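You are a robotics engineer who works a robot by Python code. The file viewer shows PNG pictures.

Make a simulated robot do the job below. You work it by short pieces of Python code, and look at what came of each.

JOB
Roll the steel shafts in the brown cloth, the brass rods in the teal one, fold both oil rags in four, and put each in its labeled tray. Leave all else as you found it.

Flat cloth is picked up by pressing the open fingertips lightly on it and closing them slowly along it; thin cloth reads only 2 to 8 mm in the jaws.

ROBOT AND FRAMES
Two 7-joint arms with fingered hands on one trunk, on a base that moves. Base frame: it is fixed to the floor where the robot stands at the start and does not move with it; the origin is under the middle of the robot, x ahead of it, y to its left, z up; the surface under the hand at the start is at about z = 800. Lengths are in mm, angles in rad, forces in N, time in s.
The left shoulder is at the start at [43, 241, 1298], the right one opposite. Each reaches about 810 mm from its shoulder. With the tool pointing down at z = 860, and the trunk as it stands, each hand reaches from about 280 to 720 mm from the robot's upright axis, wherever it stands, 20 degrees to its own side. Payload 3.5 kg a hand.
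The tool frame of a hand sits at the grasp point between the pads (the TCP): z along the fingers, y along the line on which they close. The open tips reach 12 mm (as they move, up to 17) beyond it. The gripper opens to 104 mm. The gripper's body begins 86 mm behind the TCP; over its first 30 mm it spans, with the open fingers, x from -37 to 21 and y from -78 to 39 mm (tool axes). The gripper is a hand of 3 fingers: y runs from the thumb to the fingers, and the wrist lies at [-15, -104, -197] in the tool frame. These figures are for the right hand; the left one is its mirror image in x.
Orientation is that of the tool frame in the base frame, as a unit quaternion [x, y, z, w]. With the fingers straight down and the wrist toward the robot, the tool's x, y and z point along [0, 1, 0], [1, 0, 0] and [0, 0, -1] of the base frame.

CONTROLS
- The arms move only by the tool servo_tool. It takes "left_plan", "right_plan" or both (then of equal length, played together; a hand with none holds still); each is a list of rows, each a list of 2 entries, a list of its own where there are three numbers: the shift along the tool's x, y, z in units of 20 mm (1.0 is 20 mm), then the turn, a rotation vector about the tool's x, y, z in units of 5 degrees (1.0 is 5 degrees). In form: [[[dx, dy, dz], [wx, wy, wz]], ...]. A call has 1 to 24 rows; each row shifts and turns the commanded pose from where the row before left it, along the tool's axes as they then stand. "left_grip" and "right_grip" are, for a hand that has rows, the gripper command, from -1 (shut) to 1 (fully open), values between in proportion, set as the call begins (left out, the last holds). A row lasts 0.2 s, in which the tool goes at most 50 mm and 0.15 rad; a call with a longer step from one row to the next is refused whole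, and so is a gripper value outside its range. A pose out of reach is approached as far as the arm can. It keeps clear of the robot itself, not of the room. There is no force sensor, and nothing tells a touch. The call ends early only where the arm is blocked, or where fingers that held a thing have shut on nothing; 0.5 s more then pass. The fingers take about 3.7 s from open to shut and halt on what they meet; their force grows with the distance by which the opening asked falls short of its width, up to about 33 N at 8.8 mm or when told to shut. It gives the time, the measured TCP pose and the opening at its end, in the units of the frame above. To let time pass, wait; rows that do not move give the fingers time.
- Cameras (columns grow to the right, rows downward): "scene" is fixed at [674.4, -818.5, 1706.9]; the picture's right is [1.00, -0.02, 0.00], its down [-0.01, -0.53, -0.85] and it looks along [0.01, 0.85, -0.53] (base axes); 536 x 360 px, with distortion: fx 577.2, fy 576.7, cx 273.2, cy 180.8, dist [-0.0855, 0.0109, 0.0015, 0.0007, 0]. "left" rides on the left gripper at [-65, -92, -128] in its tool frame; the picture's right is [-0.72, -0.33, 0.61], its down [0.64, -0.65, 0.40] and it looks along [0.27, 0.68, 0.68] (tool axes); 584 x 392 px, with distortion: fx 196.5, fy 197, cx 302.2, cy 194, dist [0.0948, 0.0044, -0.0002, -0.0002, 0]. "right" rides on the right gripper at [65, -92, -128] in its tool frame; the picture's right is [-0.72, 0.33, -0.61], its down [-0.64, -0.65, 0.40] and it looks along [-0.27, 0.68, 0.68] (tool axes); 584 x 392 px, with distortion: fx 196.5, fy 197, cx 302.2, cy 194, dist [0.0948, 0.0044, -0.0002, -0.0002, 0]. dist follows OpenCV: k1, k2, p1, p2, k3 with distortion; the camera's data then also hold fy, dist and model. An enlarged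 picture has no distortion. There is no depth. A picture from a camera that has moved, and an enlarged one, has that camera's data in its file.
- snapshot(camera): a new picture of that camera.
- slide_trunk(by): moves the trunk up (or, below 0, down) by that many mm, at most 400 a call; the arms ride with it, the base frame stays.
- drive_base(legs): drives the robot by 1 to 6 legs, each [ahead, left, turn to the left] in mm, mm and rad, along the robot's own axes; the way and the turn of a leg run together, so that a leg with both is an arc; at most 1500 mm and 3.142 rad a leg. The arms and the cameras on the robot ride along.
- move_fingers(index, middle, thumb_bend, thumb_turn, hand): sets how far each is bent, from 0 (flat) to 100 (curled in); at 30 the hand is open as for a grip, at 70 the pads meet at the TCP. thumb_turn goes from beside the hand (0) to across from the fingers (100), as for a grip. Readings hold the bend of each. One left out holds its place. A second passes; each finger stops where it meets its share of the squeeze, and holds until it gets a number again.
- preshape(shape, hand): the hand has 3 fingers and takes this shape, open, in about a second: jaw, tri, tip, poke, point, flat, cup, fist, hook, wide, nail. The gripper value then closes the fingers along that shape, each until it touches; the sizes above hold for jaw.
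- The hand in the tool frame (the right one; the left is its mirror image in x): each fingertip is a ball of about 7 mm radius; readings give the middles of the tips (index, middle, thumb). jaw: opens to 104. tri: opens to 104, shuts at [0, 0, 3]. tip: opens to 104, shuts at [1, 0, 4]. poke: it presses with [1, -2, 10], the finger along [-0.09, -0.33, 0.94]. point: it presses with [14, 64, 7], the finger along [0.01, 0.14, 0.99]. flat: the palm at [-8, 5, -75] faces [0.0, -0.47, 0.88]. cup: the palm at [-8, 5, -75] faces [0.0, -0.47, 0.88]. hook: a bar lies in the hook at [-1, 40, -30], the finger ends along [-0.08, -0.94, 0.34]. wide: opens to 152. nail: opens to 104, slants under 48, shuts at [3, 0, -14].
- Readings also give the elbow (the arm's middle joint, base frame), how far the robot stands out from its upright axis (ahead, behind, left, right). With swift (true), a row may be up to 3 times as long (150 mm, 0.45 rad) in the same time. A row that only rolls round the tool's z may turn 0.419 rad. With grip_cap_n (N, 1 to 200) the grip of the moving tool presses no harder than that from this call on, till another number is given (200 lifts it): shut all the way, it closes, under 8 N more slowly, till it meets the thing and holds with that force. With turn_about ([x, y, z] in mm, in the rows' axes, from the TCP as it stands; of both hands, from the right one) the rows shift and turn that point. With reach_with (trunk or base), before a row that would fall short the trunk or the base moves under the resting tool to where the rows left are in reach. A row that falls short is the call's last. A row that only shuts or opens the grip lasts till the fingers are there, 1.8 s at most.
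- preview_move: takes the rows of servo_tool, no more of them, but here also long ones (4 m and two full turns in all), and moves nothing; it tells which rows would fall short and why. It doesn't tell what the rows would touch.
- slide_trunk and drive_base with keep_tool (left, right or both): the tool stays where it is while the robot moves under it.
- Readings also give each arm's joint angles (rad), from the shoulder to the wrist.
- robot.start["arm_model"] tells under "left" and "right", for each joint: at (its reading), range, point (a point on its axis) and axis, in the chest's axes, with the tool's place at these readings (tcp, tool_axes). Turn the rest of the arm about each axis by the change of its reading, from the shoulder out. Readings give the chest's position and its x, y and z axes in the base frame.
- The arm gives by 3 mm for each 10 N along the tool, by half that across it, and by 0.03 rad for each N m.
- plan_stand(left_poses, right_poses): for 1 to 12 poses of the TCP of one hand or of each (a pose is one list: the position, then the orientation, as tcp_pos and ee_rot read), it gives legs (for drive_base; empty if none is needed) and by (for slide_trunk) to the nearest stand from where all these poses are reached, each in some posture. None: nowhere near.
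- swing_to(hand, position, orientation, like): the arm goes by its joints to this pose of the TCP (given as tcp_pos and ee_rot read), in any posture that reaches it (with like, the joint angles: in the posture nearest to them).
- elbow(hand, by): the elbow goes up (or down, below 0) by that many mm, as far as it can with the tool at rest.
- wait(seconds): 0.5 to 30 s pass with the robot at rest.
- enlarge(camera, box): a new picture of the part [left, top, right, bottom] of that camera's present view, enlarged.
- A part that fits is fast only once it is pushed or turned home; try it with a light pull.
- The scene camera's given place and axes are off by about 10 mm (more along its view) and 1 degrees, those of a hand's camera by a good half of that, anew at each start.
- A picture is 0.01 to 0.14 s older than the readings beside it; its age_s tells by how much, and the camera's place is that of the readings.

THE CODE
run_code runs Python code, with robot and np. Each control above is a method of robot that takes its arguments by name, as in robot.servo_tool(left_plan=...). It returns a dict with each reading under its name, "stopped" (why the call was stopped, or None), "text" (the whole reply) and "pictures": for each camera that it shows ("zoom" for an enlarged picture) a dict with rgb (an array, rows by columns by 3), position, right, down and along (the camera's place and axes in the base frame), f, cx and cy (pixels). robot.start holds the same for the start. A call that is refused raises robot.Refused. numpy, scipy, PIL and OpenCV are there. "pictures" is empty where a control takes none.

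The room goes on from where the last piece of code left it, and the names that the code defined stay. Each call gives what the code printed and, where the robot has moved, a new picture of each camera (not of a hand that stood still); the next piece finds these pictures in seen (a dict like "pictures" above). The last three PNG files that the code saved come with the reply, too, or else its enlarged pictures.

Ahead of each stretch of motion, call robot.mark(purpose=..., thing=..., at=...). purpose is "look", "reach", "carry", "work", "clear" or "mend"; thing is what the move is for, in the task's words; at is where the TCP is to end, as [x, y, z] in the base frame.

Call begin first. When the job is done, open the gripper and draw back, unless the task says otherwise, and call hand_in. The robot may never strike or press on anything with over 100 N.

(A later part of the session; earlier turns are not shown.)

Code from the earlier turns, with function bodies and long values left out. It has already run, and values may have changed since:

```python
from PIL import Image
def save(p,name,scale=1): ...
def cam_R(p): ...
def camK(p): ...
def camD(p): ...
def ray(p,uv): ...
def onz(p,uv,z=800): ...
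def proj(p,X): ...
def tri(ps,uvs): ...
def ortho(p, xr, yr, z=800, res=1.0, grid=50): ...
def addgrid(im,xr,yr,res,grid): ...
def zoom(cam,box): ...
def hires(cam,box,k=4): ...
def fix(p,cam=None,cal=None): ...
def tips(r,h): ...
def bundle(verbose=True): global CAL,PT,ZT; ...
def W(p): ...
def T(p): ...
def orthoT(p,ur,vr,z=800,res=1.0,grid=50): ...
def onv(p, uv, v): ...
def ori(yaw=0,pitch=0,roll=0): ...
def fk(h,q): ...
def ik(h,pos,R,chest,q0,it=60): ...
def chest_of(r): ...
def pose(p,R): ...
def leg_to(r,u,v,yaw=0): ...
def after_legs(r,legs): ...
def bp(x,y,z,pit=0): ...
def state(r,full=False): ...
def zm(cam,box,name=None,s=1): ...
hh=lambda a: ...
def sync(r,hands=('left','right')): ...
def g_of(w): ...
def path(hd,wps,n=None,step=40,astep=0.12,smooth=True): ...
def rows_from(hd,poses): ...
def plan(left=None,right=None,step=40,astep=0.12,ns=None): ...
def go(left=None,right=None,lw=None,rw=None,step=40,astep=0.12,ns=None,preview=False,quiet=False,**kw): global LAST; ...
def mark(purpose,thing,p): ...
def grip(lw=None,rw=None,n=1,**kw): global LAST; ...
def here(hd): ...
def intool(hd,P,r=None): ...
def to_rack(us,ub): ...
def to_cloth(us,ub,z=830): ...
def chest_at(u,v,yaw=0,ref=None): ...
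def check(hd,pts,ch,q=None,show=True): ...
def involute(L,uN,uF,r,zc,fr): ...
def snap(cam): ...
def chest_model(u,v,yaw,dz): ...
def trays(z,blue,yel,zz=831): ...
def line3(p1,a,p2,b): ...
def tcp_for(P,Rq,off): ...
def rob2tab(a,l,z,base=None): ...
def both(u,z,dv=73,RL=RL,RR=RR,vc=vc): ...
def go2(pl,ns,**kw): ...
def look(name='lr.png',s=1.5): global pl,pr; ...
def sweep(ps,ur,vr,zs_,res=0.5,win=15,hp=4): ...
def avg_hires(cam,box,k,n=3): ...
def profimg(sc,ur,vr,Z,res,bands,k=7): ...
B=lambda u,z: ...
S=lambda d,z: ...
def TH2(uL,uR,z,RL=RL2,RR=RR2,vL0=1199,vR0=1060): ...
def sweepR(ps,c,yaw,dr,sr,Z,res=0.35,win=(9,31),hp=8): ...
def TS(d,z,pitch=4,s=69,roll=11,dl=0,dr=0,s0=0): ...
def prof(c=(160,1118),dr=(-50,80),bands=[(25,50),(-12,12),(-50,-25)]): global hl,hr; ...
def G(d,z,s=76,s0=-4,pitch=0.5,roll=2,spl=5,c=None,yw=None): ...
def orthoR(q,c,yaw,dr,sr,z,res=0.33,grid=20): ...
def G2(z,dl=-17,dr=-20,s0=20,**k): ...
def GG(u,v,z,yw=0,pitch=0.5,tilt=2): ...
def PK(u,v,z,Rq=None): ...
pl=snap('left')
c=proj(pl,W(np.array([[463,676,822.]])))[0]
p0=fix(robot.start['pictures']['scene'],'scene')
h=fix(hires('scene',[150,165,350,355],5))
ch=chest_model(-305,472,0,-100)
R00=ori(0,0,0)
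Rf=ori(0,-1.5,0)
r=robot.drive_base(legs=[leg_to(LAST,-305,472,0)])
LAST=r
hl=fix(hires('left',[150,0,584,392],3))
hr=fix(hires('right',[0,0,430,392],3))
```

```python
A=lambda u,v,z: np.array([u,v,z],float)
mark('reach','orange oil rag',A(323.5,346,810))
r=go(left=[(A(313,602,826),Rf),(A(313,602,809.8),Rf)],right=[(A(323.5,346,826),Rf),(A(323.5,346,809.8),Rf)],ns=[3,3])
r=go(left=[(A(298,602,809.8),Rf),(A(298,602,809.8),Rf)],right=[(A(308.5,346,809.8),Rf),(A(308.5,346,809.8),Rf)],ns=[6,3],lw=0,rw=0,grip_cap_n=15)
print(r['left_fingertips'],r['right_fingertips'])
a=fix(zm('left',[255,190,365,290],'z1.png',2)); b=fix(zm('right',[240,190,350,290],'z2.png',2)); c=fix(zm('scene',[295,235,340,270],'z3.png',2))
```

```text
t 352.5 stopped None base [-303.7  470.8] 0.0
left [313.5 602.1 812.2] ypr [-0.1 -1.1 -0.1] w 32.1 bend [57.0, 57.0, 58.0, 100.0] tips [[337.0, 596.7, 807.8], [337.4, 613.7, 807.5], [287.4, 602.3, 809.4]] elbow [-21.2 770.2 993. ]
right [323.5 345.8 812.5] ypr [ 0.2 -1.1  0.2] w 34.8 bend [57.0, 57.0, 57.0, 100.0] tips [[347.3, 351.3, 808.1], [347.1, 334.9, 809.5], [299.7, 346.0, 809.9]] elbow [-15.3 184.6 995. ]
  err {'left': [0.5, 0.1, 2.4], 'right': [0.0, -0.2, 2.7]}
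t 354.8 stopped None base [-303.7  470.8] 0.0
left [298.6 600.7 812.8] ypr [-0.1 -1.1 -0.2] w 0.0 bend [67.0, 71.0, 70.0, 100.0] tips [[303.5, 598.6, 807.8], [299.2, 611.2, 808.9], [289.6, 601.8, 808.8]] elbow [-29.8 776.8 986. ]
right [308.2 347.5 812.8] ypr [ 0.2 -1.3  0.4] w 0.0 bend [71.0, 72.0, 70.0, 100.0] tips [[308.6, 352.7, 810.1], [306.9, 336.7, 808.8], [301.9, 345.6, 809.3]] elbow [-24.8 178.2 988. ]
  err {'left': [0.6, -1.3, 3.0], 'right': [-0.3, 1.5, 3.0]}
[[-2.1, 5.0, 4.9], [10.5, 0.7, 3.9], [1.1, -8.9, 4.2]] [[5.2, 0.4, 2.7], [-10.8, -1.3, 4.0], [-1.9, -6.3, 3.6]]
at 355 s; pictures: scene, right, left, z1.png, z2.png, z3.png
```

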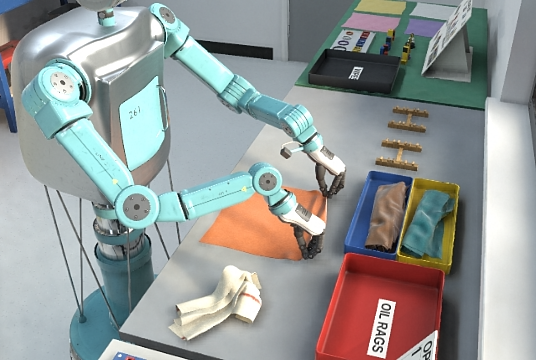

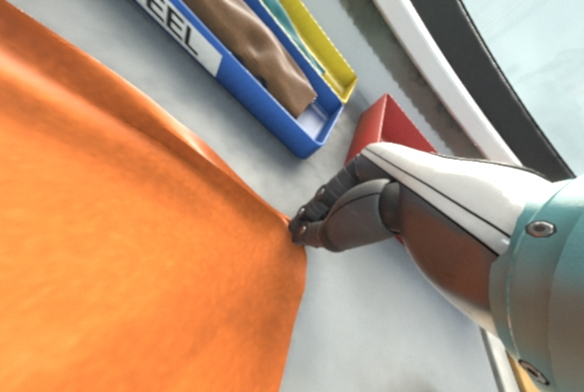

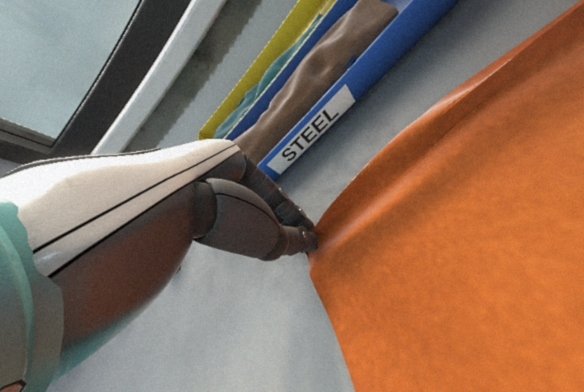

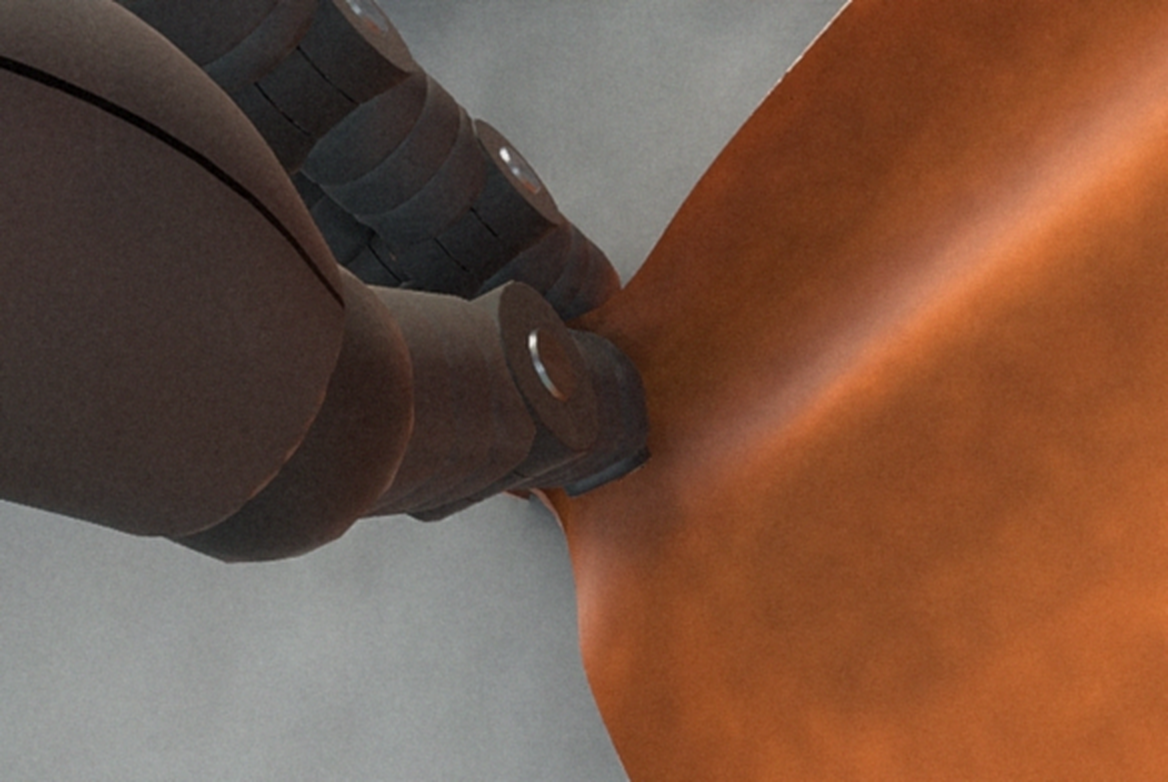

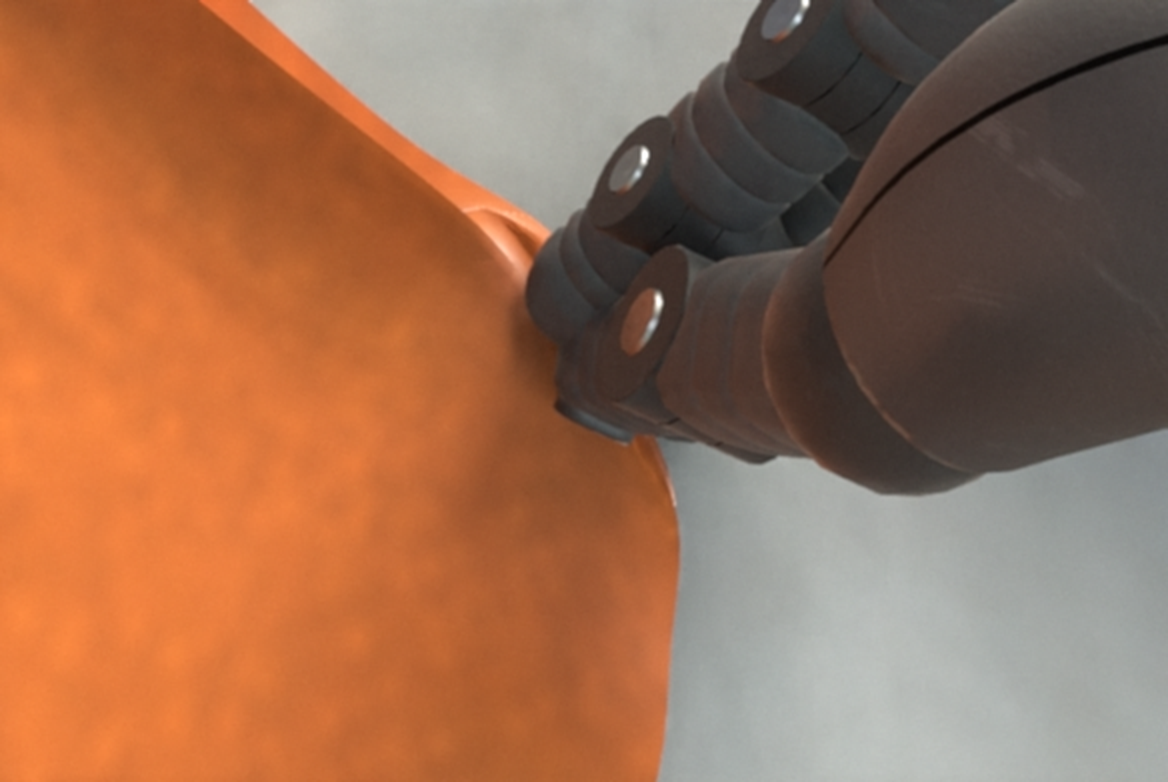

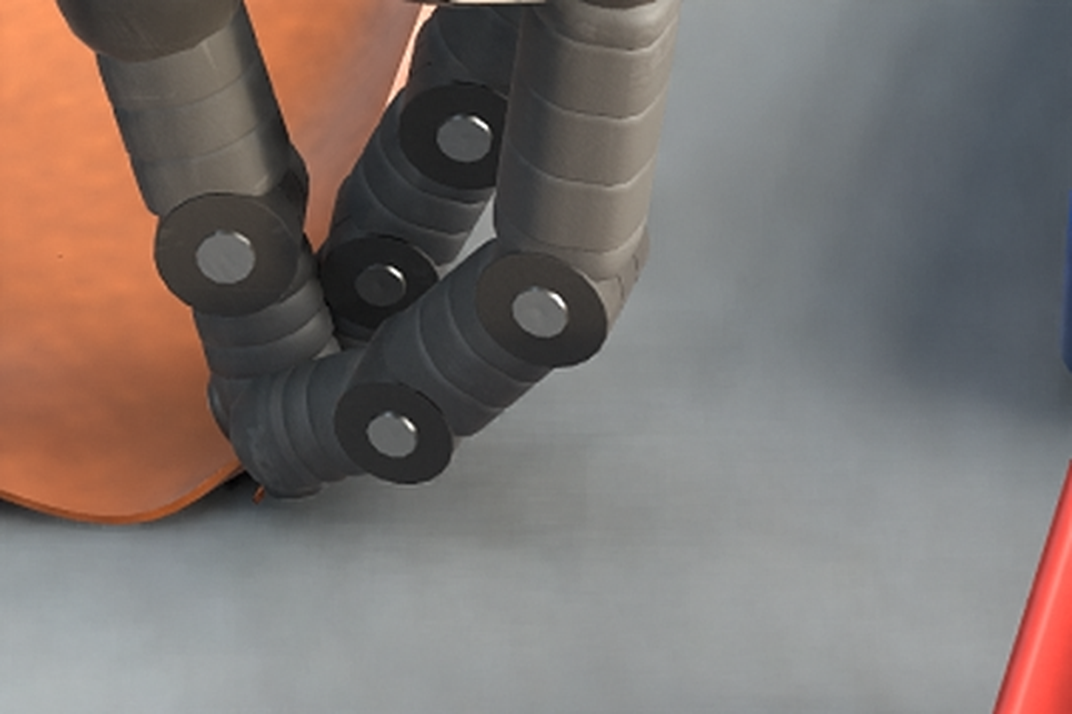

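```python
mark('mend','orange oil rag',A(312,346,830))
Rg=ori(0,0.5,0)
r=go(right=[(A(309,346,824),Rf),(A(309,348,832),Rg)],ns=[2,6],rw=48)
hr=fix(hires('right',[100,60,400,392],3)); hl=fix(hires('left',[250,60,584,392],3))
Image.fromarray(np.vstack([orthoT(q,(240,370),(290,660),z=802,res=0.35,grid=20) for q in (hl,hr)])).save('o.png')
c=fix(zm('scene',[270,180,345,270],'z3.png',2))
```

```text
t 356.8 stopped None base [-303.7  470.8] 0.0
left [298.8 600.8 812.8] ypr [-0.1 -1.2 -0.3] w 0.0 bend [67.0, 71.0, 70.0, 100.0] tips [[303.9, 599.1, 808.6], [299.4, 611.3, 808.8], [289.8, 601.9, 808.8]] elbow [-29.8 776.8 987. ]
right [308.3 347.7 831.5] ypr [0.2 0.4 0.1] w 47.7 bend [52.0, 52.0, 52.0, 100.0] tips [[339.2, 353.7, 827.8], [338.8, 336.9, 827.6], [276.6, 348.3, 827.8]] elbow [-24.4 174.1 988. ]
  err {'right': [-0.7, -0.3, -0.5]}
at 357 s; pictures: scene, right, o.png, z3.png
```

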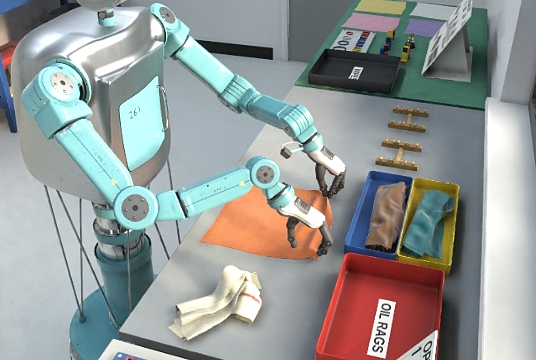

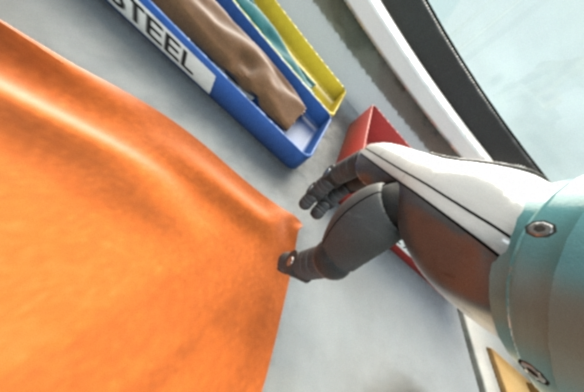

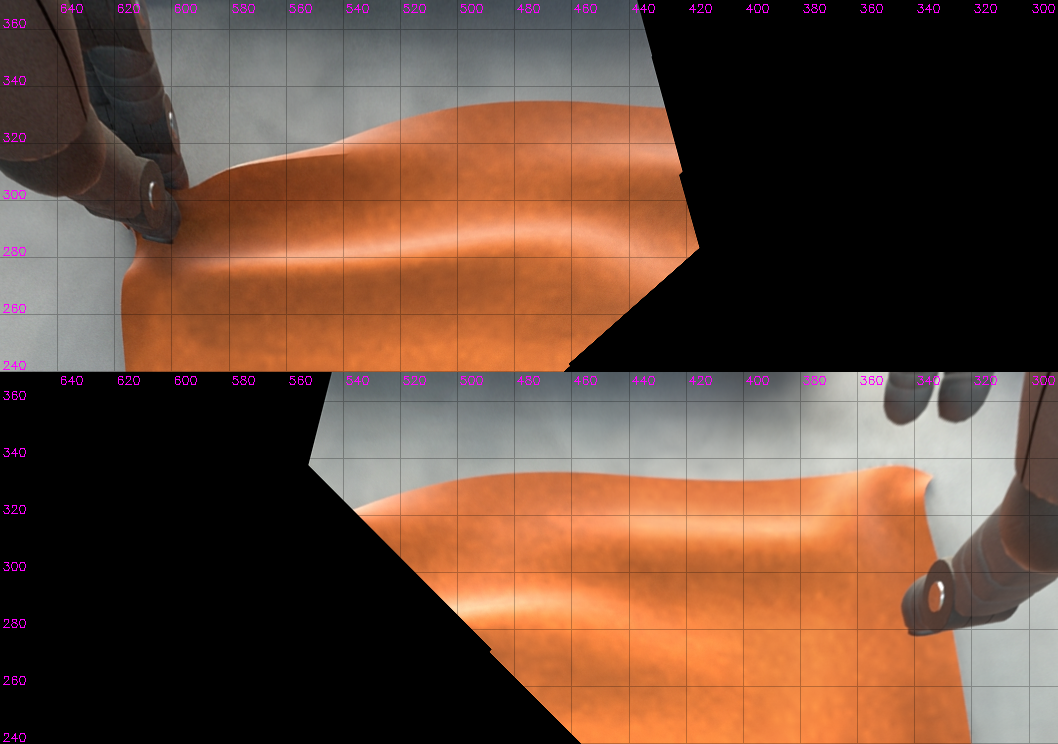

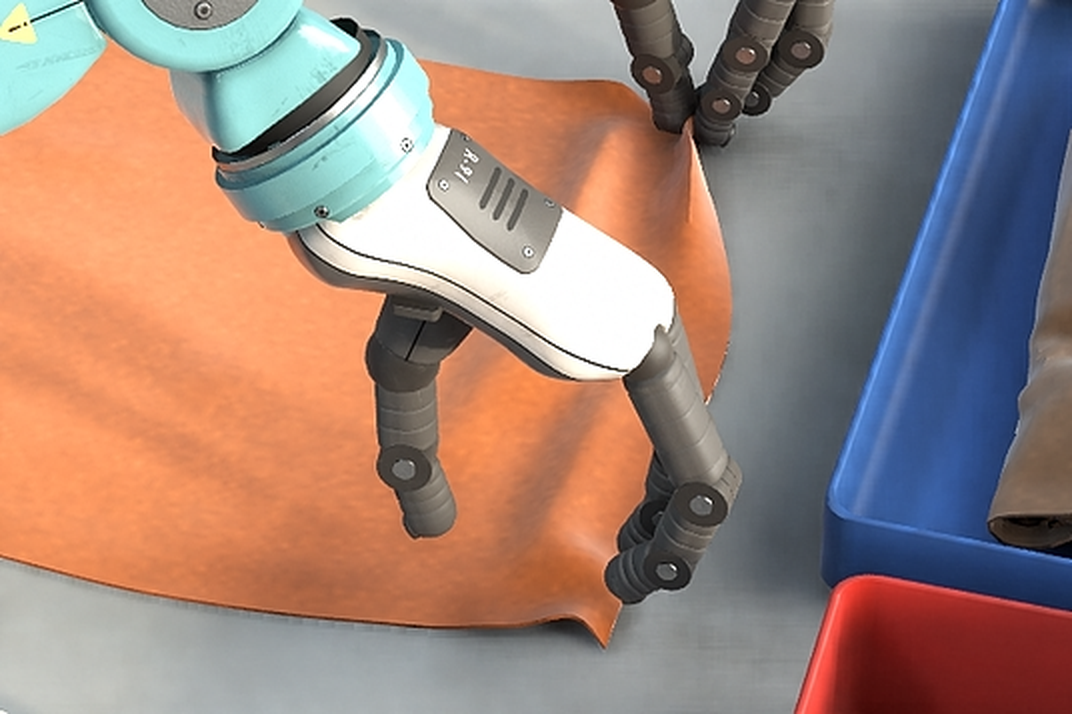

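```python
mark('mend','orange oil rag',A(306,352,809.5))
r=go(right=[(A(312.5,352,809.5),Rg)],ns=[3])
r=go(right=[(A(306,352,809.5),Rg),(A(306,352,809.5),Rg)],ns=[8,3],rw=0,grip_cap_n=15)
print(r['left_fingertips'],r['right_fingertips'])
b=fix(zm('right',[240,180,350,280],'z2.png',2)); c=fix(zm('scene',[295,235,340,270],'z3.png',2))
```

```text
t 357.9 stopped None base [-303.7  470.8] 0.0
left [298.5 601.  812.8] ypr [-0.1 -1.1 -0.2] w 0.0 bend [67.0, 71.0, 70.0, 100.0] tips [[303.6, 599.3, 808.6], [299.1, 611.5, 808.9], [289.5, 602.1, 808.8]] elbow [-29.8 776.8 987. ]
right [312.4 352.2 812.3] ypr [0.3 0.2 0.3] w 48.6 bend [52.0, 52.0, 51.0, 100.0] tips [[343.3, 358.3, 808.5], [343.0, 341.5, 808.3], [279.1, 351.2, 809.3]] elbow [-25.1 182.3 986. ]
  err {'right': [-0.1, 0.2, 2.8]}
t 362.2 stopped None base [-303.7  470.8] 0.0
left [298.4 601.1 812.8] ypr [-0.1 -1.1 -0.2] w 0.0 bend [67.0, 71.0, 70.0, 100.0] tips [[303.6, 599.4, 808.6], [299.1, 611.6, 808.9], [289.5, 602.2, 808.8]] elbow [-29.8 776.8 986. ]
right [307.4 352.6 813.7] ypr [0.2 0.7 0.4] w 0.0 bend [70.0, 72.0, 69.0, 100.0] tips [[308.2, 358.8, 810.7], [306.6, 341.9, 810.3], [294.8, 352.5, 810.1]] elbow [-29.2 178.8 983. ]
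  err {'right': [1.4, 0.6, 4.2]}
[[-1.7, 5.2, 4.1], [10.5, 0.7, 3.9], [1.1, -8.9, 4.2]] [[6.1, 0.7, 3.0], [-10.8, -0.9, 3.3], [-0.1, -12.7, 3.4]]
at 362 s; pictures: scene, right, z2.png, z3.png
```

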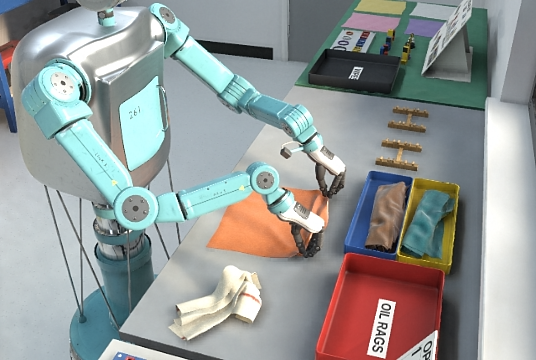

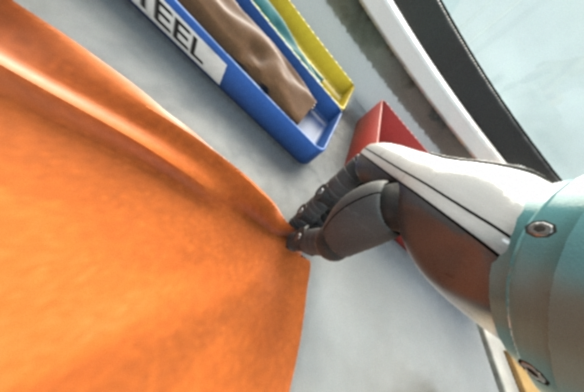

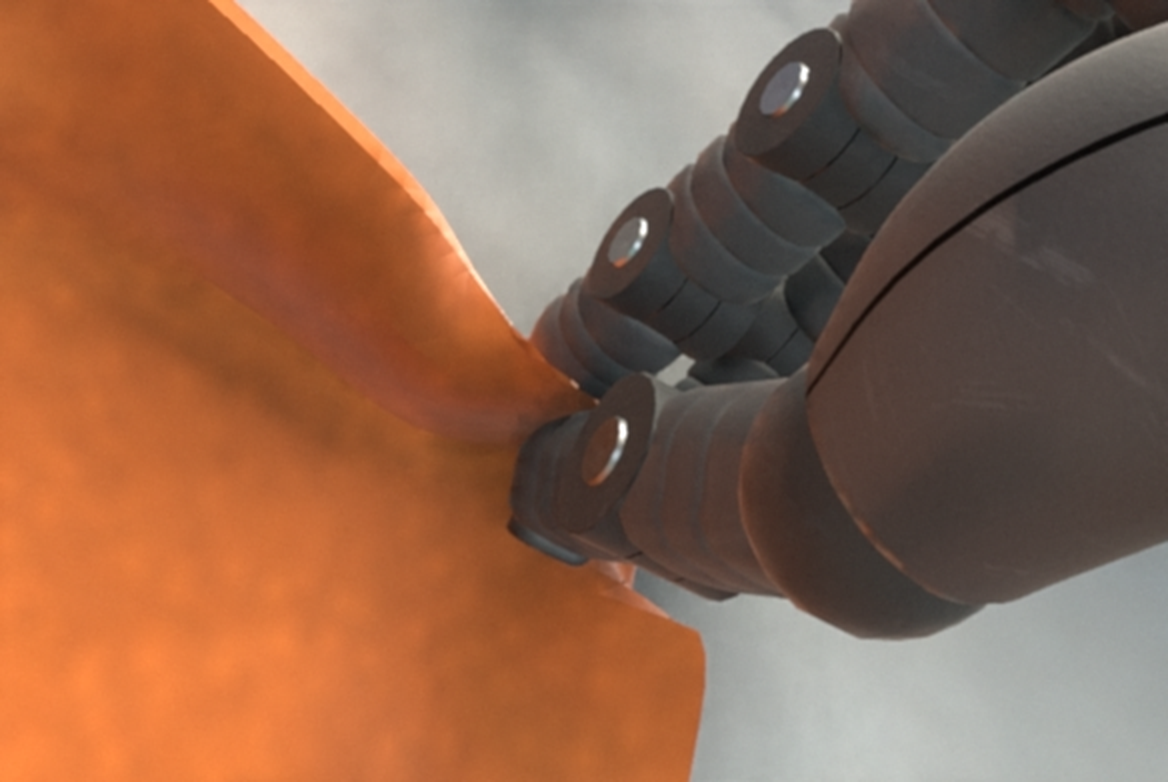

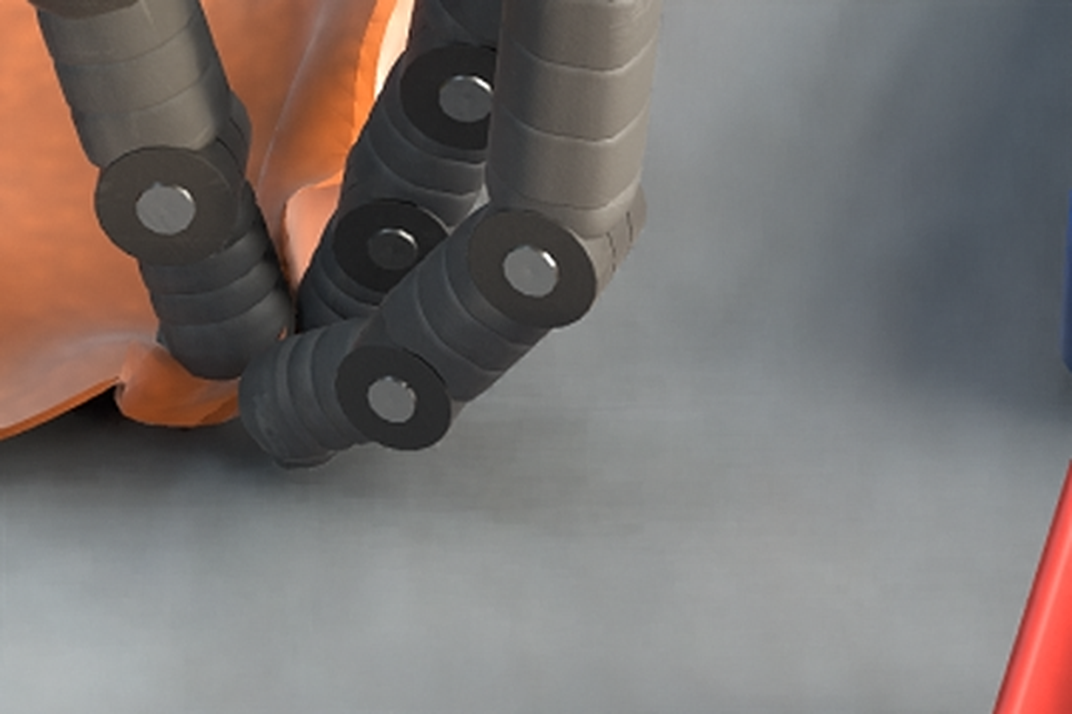

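```python
mark('work','orange oil rag',A(290,350,860))
r=go(left=[(A(298,603,825),Rf),(A(288,603,860),R00)],right=[(A(305,351,825),Rg),(A(296,350,860),R00)],ns=[2,3],grip_cap_n=22)
print(r['left_fingertips'],r['right_fingertips'])
h=fix(hires('scene',[190,150,345,275],4)); save(h,'s.png'); look()
Image.fromarray(orthoT(h,(0,360),(280,660),z=802,res=0.5,grid=20)).save('o.png')
```

```text
t 363.8 stopped None base [-303.7  470.8] 0.0
left [287.8 602.9 859.2] ypr [-0.1 -0.1 -0.1] w 0.0 bend [68.0, 73.0, 70.0, 100.0] tips [[292.5, 596.4, 853.4], [285.8, 614.7, 857.1], [280.8, 601.5, 855.6]] elbow [-29.  789.8 992. ]
right [295.6 349.  859.4] ypr [ 0.2 -0.1  0.1] w 0.0 bend [70.0, 74.0, 69.0, 100.0] tips [[298.6, 356.2, 855.3], [290.5, 337.6, 860.2], [286.5, 348.4, 856.7]] elbow [-23.7 165.9 993. ]
  err {'left': [-0.2, -0.1, -0.8], 'right': [-0.4, -1.0, -0.6]}
[[-6.5, 4.7, 5.8], [11.8, -2.0, 2.1], [-1.4, -7.0, 3.6]] [[7.2, 3.0, 4.1], [-11.4, -5.1, -0.8], [-0.6, -9.1, 2.7]]
at 365 s; pictures: scene, right, left, s.png, lr.png, o.png
```

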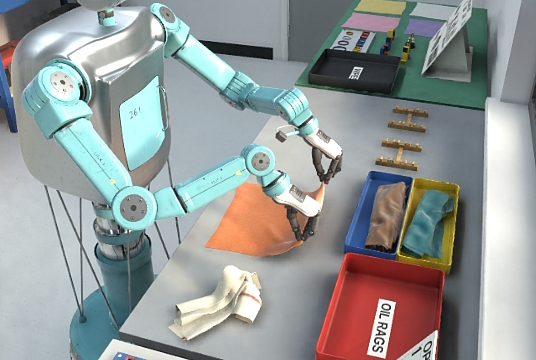

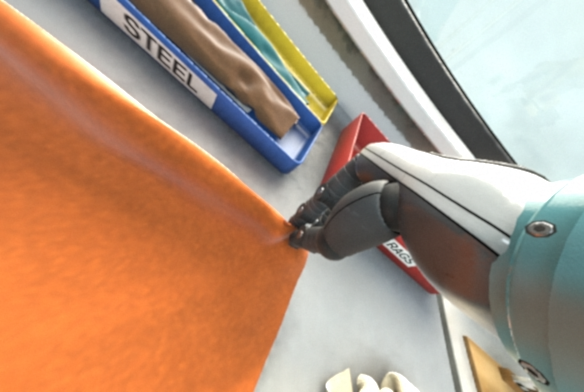

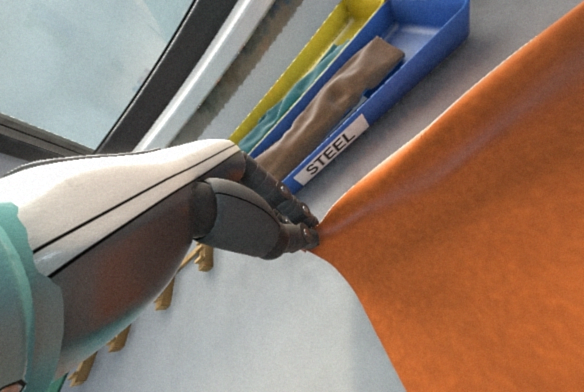

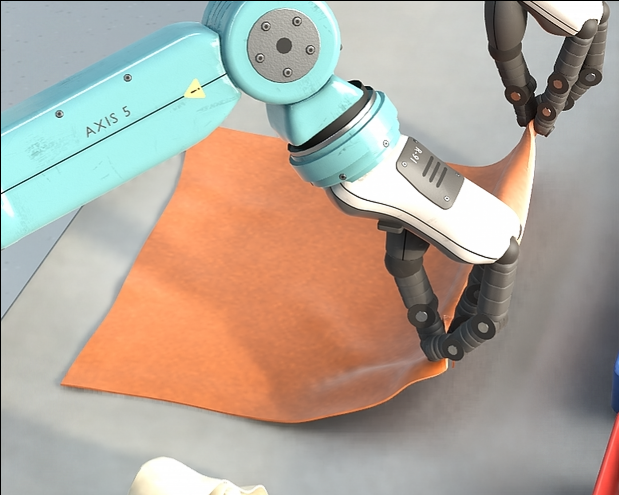

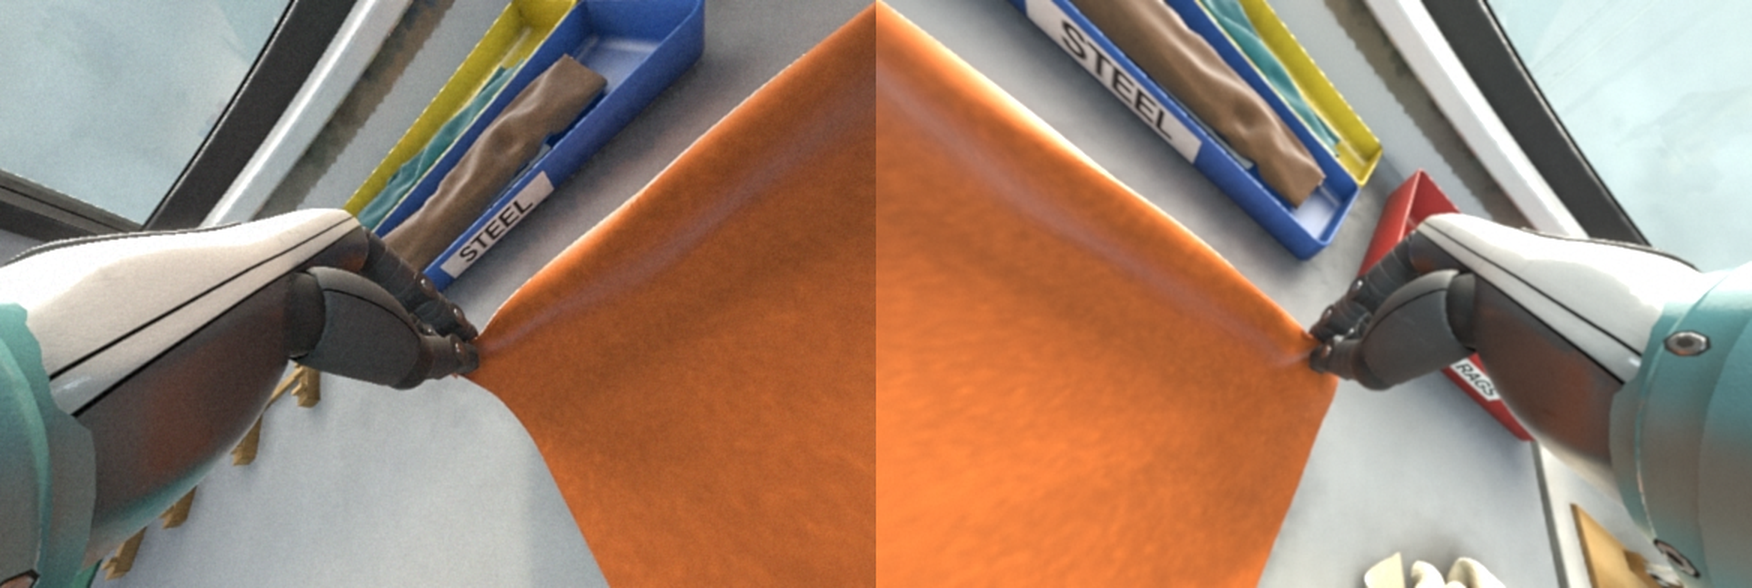

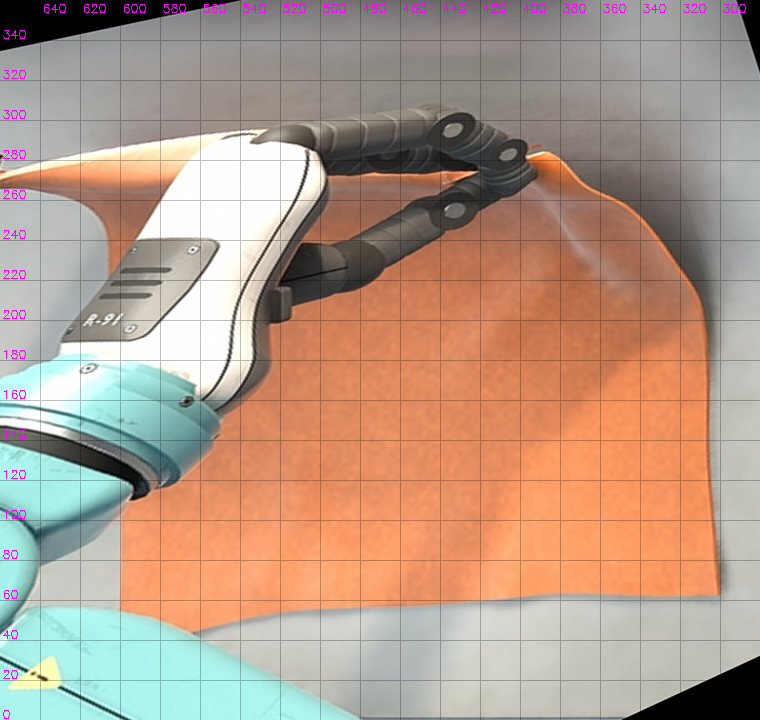

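```python
arc=[(68,105),(20,130),(-35,126),(-85,96),(-118,58),(-128,38)]
fr=np.linspace(0,1,len(arc)+1)[1:]**0.8
Lw=[(A(189+du,603+(579-603)*f,802+h),ori(4*f,0,0)) for (du,h),f in zip(arc,fr)]
Rw=[(A(200+9*f+du,350+(326-350)*f,802+h),ori(4*f,0,0)) for (du,h),f in zip(arc,fr)]
mark('work','orange oil rag',A(74,326,816))
r=go(left=Lw,right=Rw,ns=[2,2,2,2,2,2])
print(r['left_fingertips'],r['right_fingertips'])
h=fix(hires('scene',[185,150,320,275],4)); look()
hl=fix(hires('left',[250,60,584,392],3)); hr=fix(hires('right',[0,60,340,392],3))
Image.fromarray(np.vstack([orthoT(q,(0,130),(270,640),z=802,res=0.35,grid=20) for q in (hl,hr,h)])).save('o.png'); save(h,'s.png')
```

```text
t 368.7 stopped None base [-303.7  470.8] 0.0
left [ 60.5 578.4 839.5] ypr [ 3.7 -0.1  0.2] w 0.0 bend [68.0, 73.0, 70.0, 100.0] tips [[65.6, 572.2, 833.7], [57.7, 590.0, 837.5], [53.6, 576.5, 835.9]] elbow [-136.2  831.3  938. ]
right [ 81.8 325.5 840.6] ypr [ 3.9 -0.1 -0.1] w 0.0 bend [70.0, 74.0, 69.0, 100.0] tips [[84.3, 332.9, 836.5], [77.5, 313.8, 841.4], [72.7, 324.3, 837.9]] elbow [-154.9   73.5  952. ]
  err {'left': [-0.5, -0.6, -0.5], 'right': [0.8, -0.5, 0.6]}
[[-6.5, 4.7, 5.8], [11.8, -2.0, 2.1], [-1.4, -7.0, 3.6]] [[7.2, 3.0, 4.1], [-11.4, -5.1, -0.8], [-0.6, -9.1, 2.7]]
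at 369 s; pictures: scene, right, left, lr.png, o.png, s.png
```

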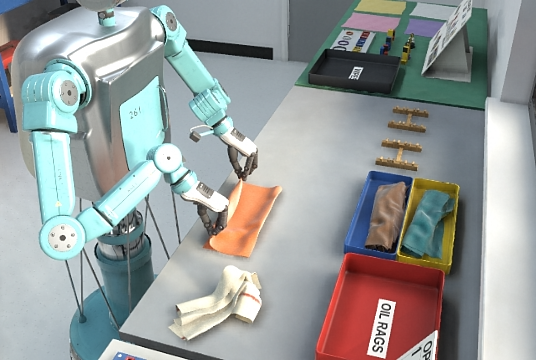

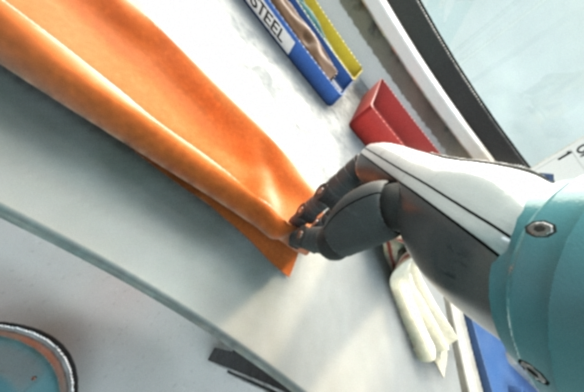

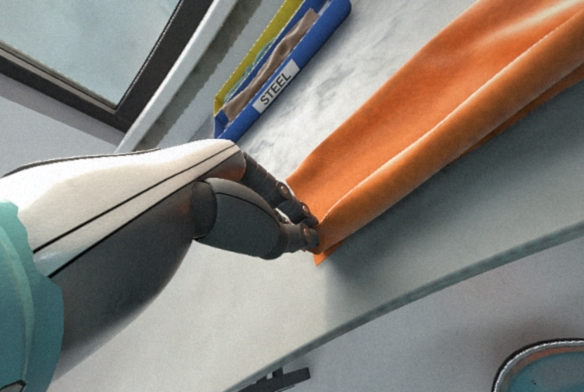

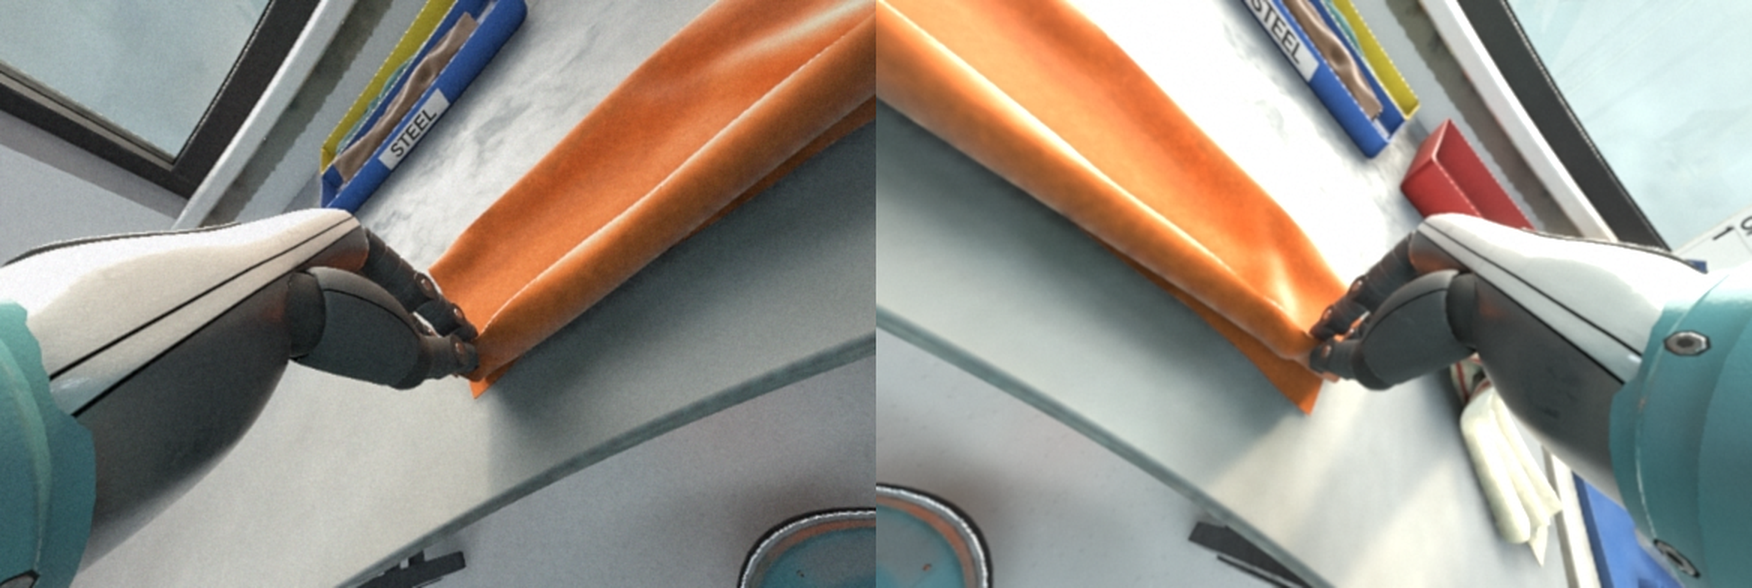

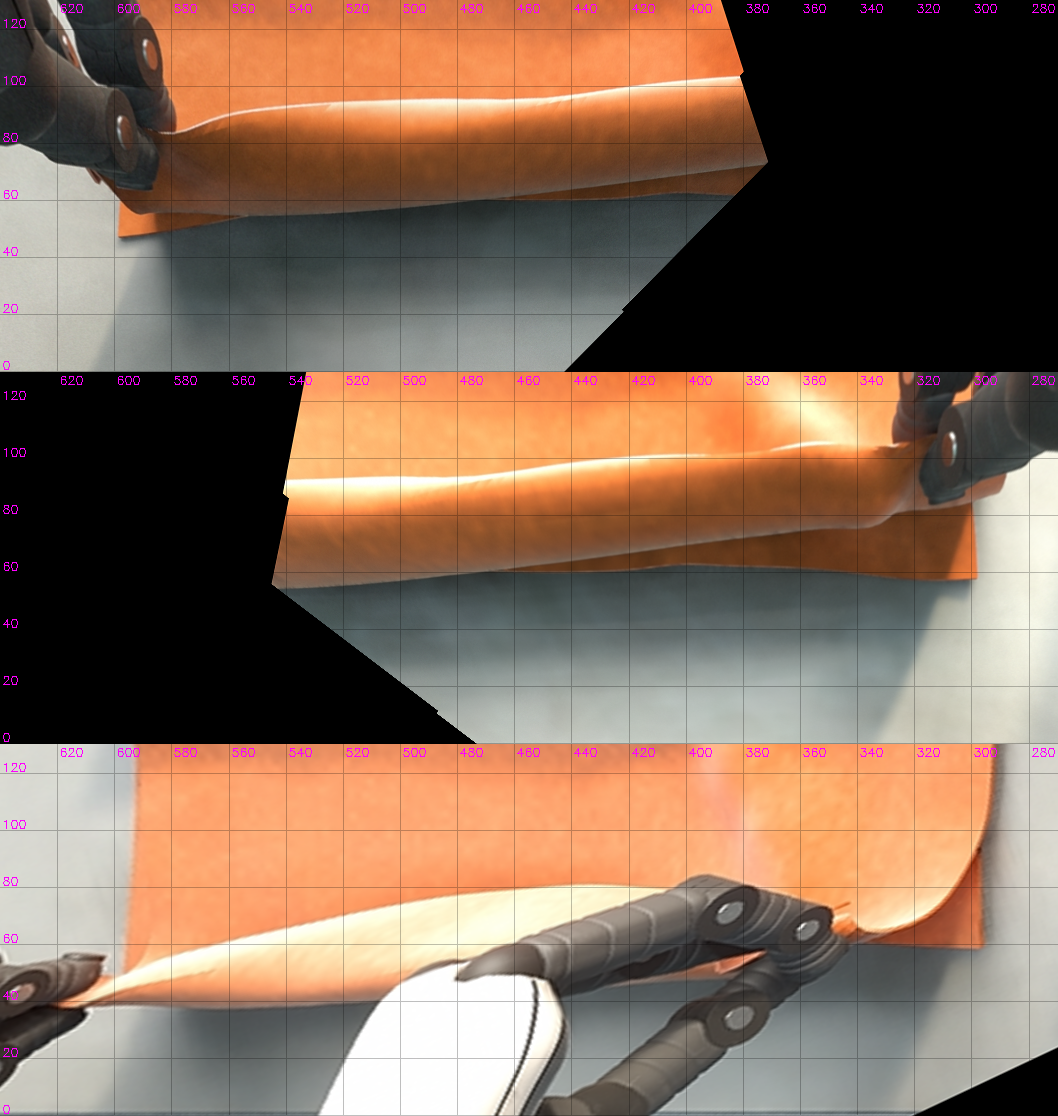

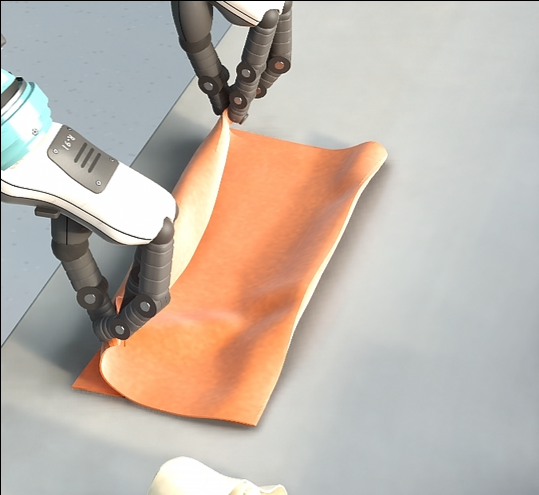

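```python
import inspect
state(LAST)
look()
ps=snap('scene')
```

```text
t 368.7 stopped None base [-303.7  470.8] 0.0
left [ 60.5 578.4 839.5] ypr [ 3.7 -0.1  0.2] w 0.0 bend [68.0, 73.0, 70.0, 100.0] tips [[65.6, 572.2, 833.7], [57.7, 590.0, 837.5], [53.6, 576.5, 835.9]] elbow [-136.2  831.3  938. ]
right [ 81.8 325.5 840.6] ypr [ 3.9 -0.1 -0.1] w 0.0 bend [70.0, 74.0, 69.0, 100.0] tips [[84.3, 332.9, 836.5], [77.5, 313.8, 841.4], [72.7, 324.3, 837.9]] elbow [-154.9   73.5  952. ]
at 369 s; pictures: lr.png
```

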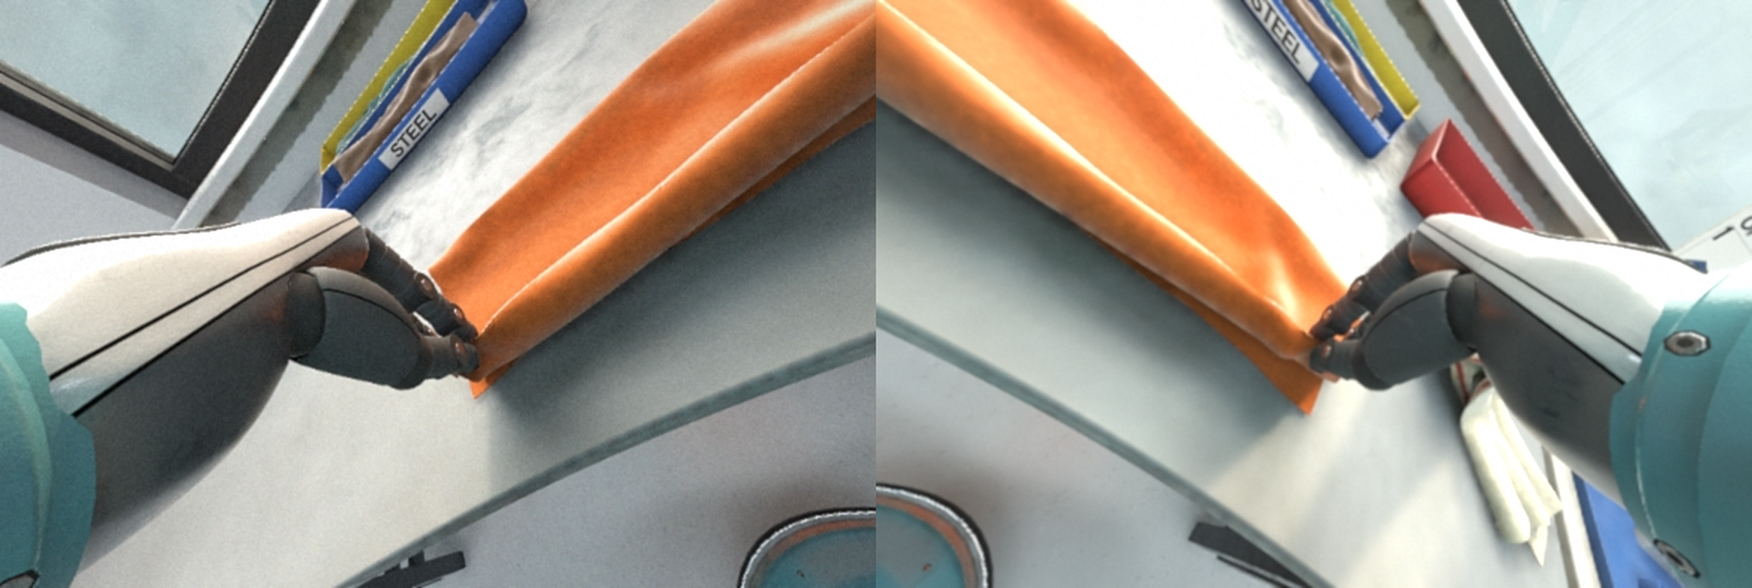

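```python
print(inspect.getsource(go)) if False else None
ps=snap('scene')
save(ps['rgb'],'s.png') if False else None
p=fix(zm('scene',[130,130,400,330],'z1.png',2))
```

```text
at 369 s; pictures: z1.png
```

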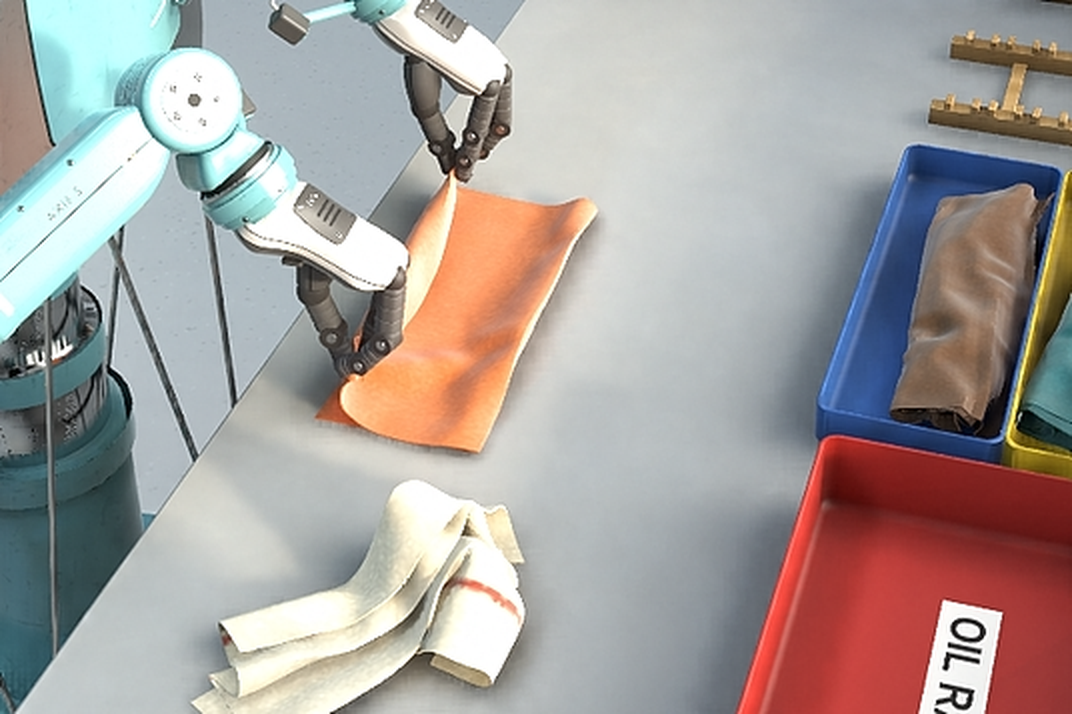

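```python
for uv,z in [((480,451),802),((317,417),801),((352,422),804),((341,398),820),((352,378),837),((597,208),815),((457,188),803),((452,172),835)]:
    print(uv,z,np.round(T(onz(p,[(uv[0]/2,uv[1]/2)],z)[0])))
print(p['rgb'].shape)
o=orthoT(p,(0,300),(250,650),z=803,res=0.5)
save(o,'o.png')
```

```text
(480, 451) 802 [-91. 493. 802.]
(317, 417) 801 [-164.  496.  801.]
(352, 422) 804 [-146.  494.  804.]
(341, 398) 820 [-146.  486.  820.]
(352, 378) 837 [-135.  478.  837.]
(597, 208) 815 [-114.  656.  815.]
(457, 188) 803 [-187.  671.  803.]
(452, 172) 835 [-168.  634.  835.]
(714, 1072, 3)
Traceback (most recent call last):
  File "code150", line 5, in <module>
    save(o,'o.png')
    ~~~~^^^^^^^^^^^
  File "code1", line 9, in save
    im=Image.fromarray(np.asarray(p['rgb']).astype('uint8'))
                                  ~^^^^^^^
IndexError: only integers, slices (`:`), ellipsis (`...`), numpy.newaxis (`None`) and integer or boolean arrays are valid indices
at 369 s; pictures: none, as the robot has not moved
```

```python
for uv,z in [((480,451),802),((317,417),801),((352,422),804),((341,398),820),((352,378),837),((597,208),815),((457,188),803),((452,172),835)]:
    print(uv,z,np.round(T(onz(p,[uv],z)[0])))
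o=orthoT(p,(0,300),(250,650),z=803,res=0.5)
print(type(o))
from PIL import Image
(o if hasattr(o,'save') else Image.fromarray(o.astype('uint8'))).save('o.png')
```

```text
(480, 451) 802 [178. 299. 802.]
(317, 417) 801 [ 59. 299. 801.]
(352, 422) 804 [ 86. 298. 804.]
(341, 398) 820 [ 77. 302. 820.]
(352, 378) 837 [ 85. 305. 837.]
(597, 208) 815 [172. 583. 815.]
(457, 188) 803 [ 52. 593. 803.]
(452, 172) 835 [ 58. 568. 835.]
<class 'numpy.ndarray'>
at 369 s; pictures: o.png
```

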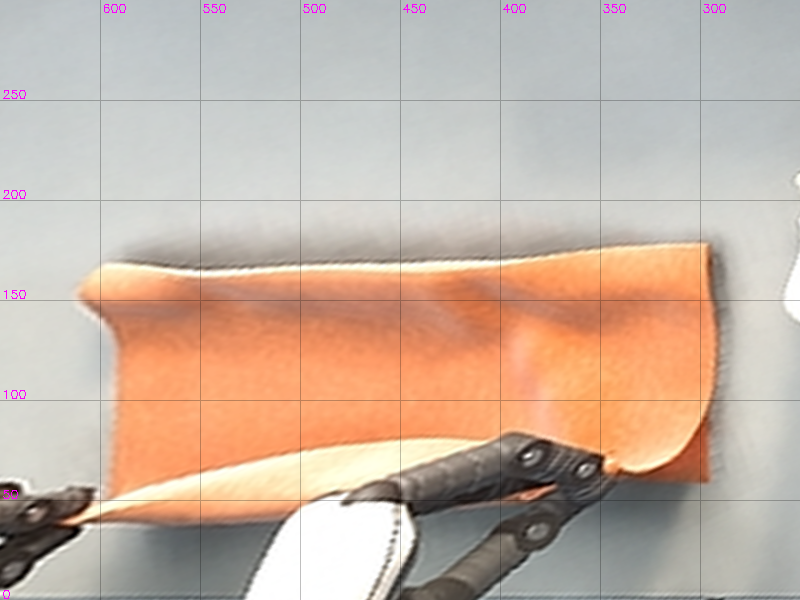

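```python
p1=fix(zm('scene',[195,205,265,255],'z1.png',2))
p2=fix(zm('scene',[225,155,295,205],'z2.png',2))
p3=fix(zm('right',[200,130,380,300],'z3.png',2))
```

```text
at 369 s; pictures: z1.png, z2.png, z3.png
```

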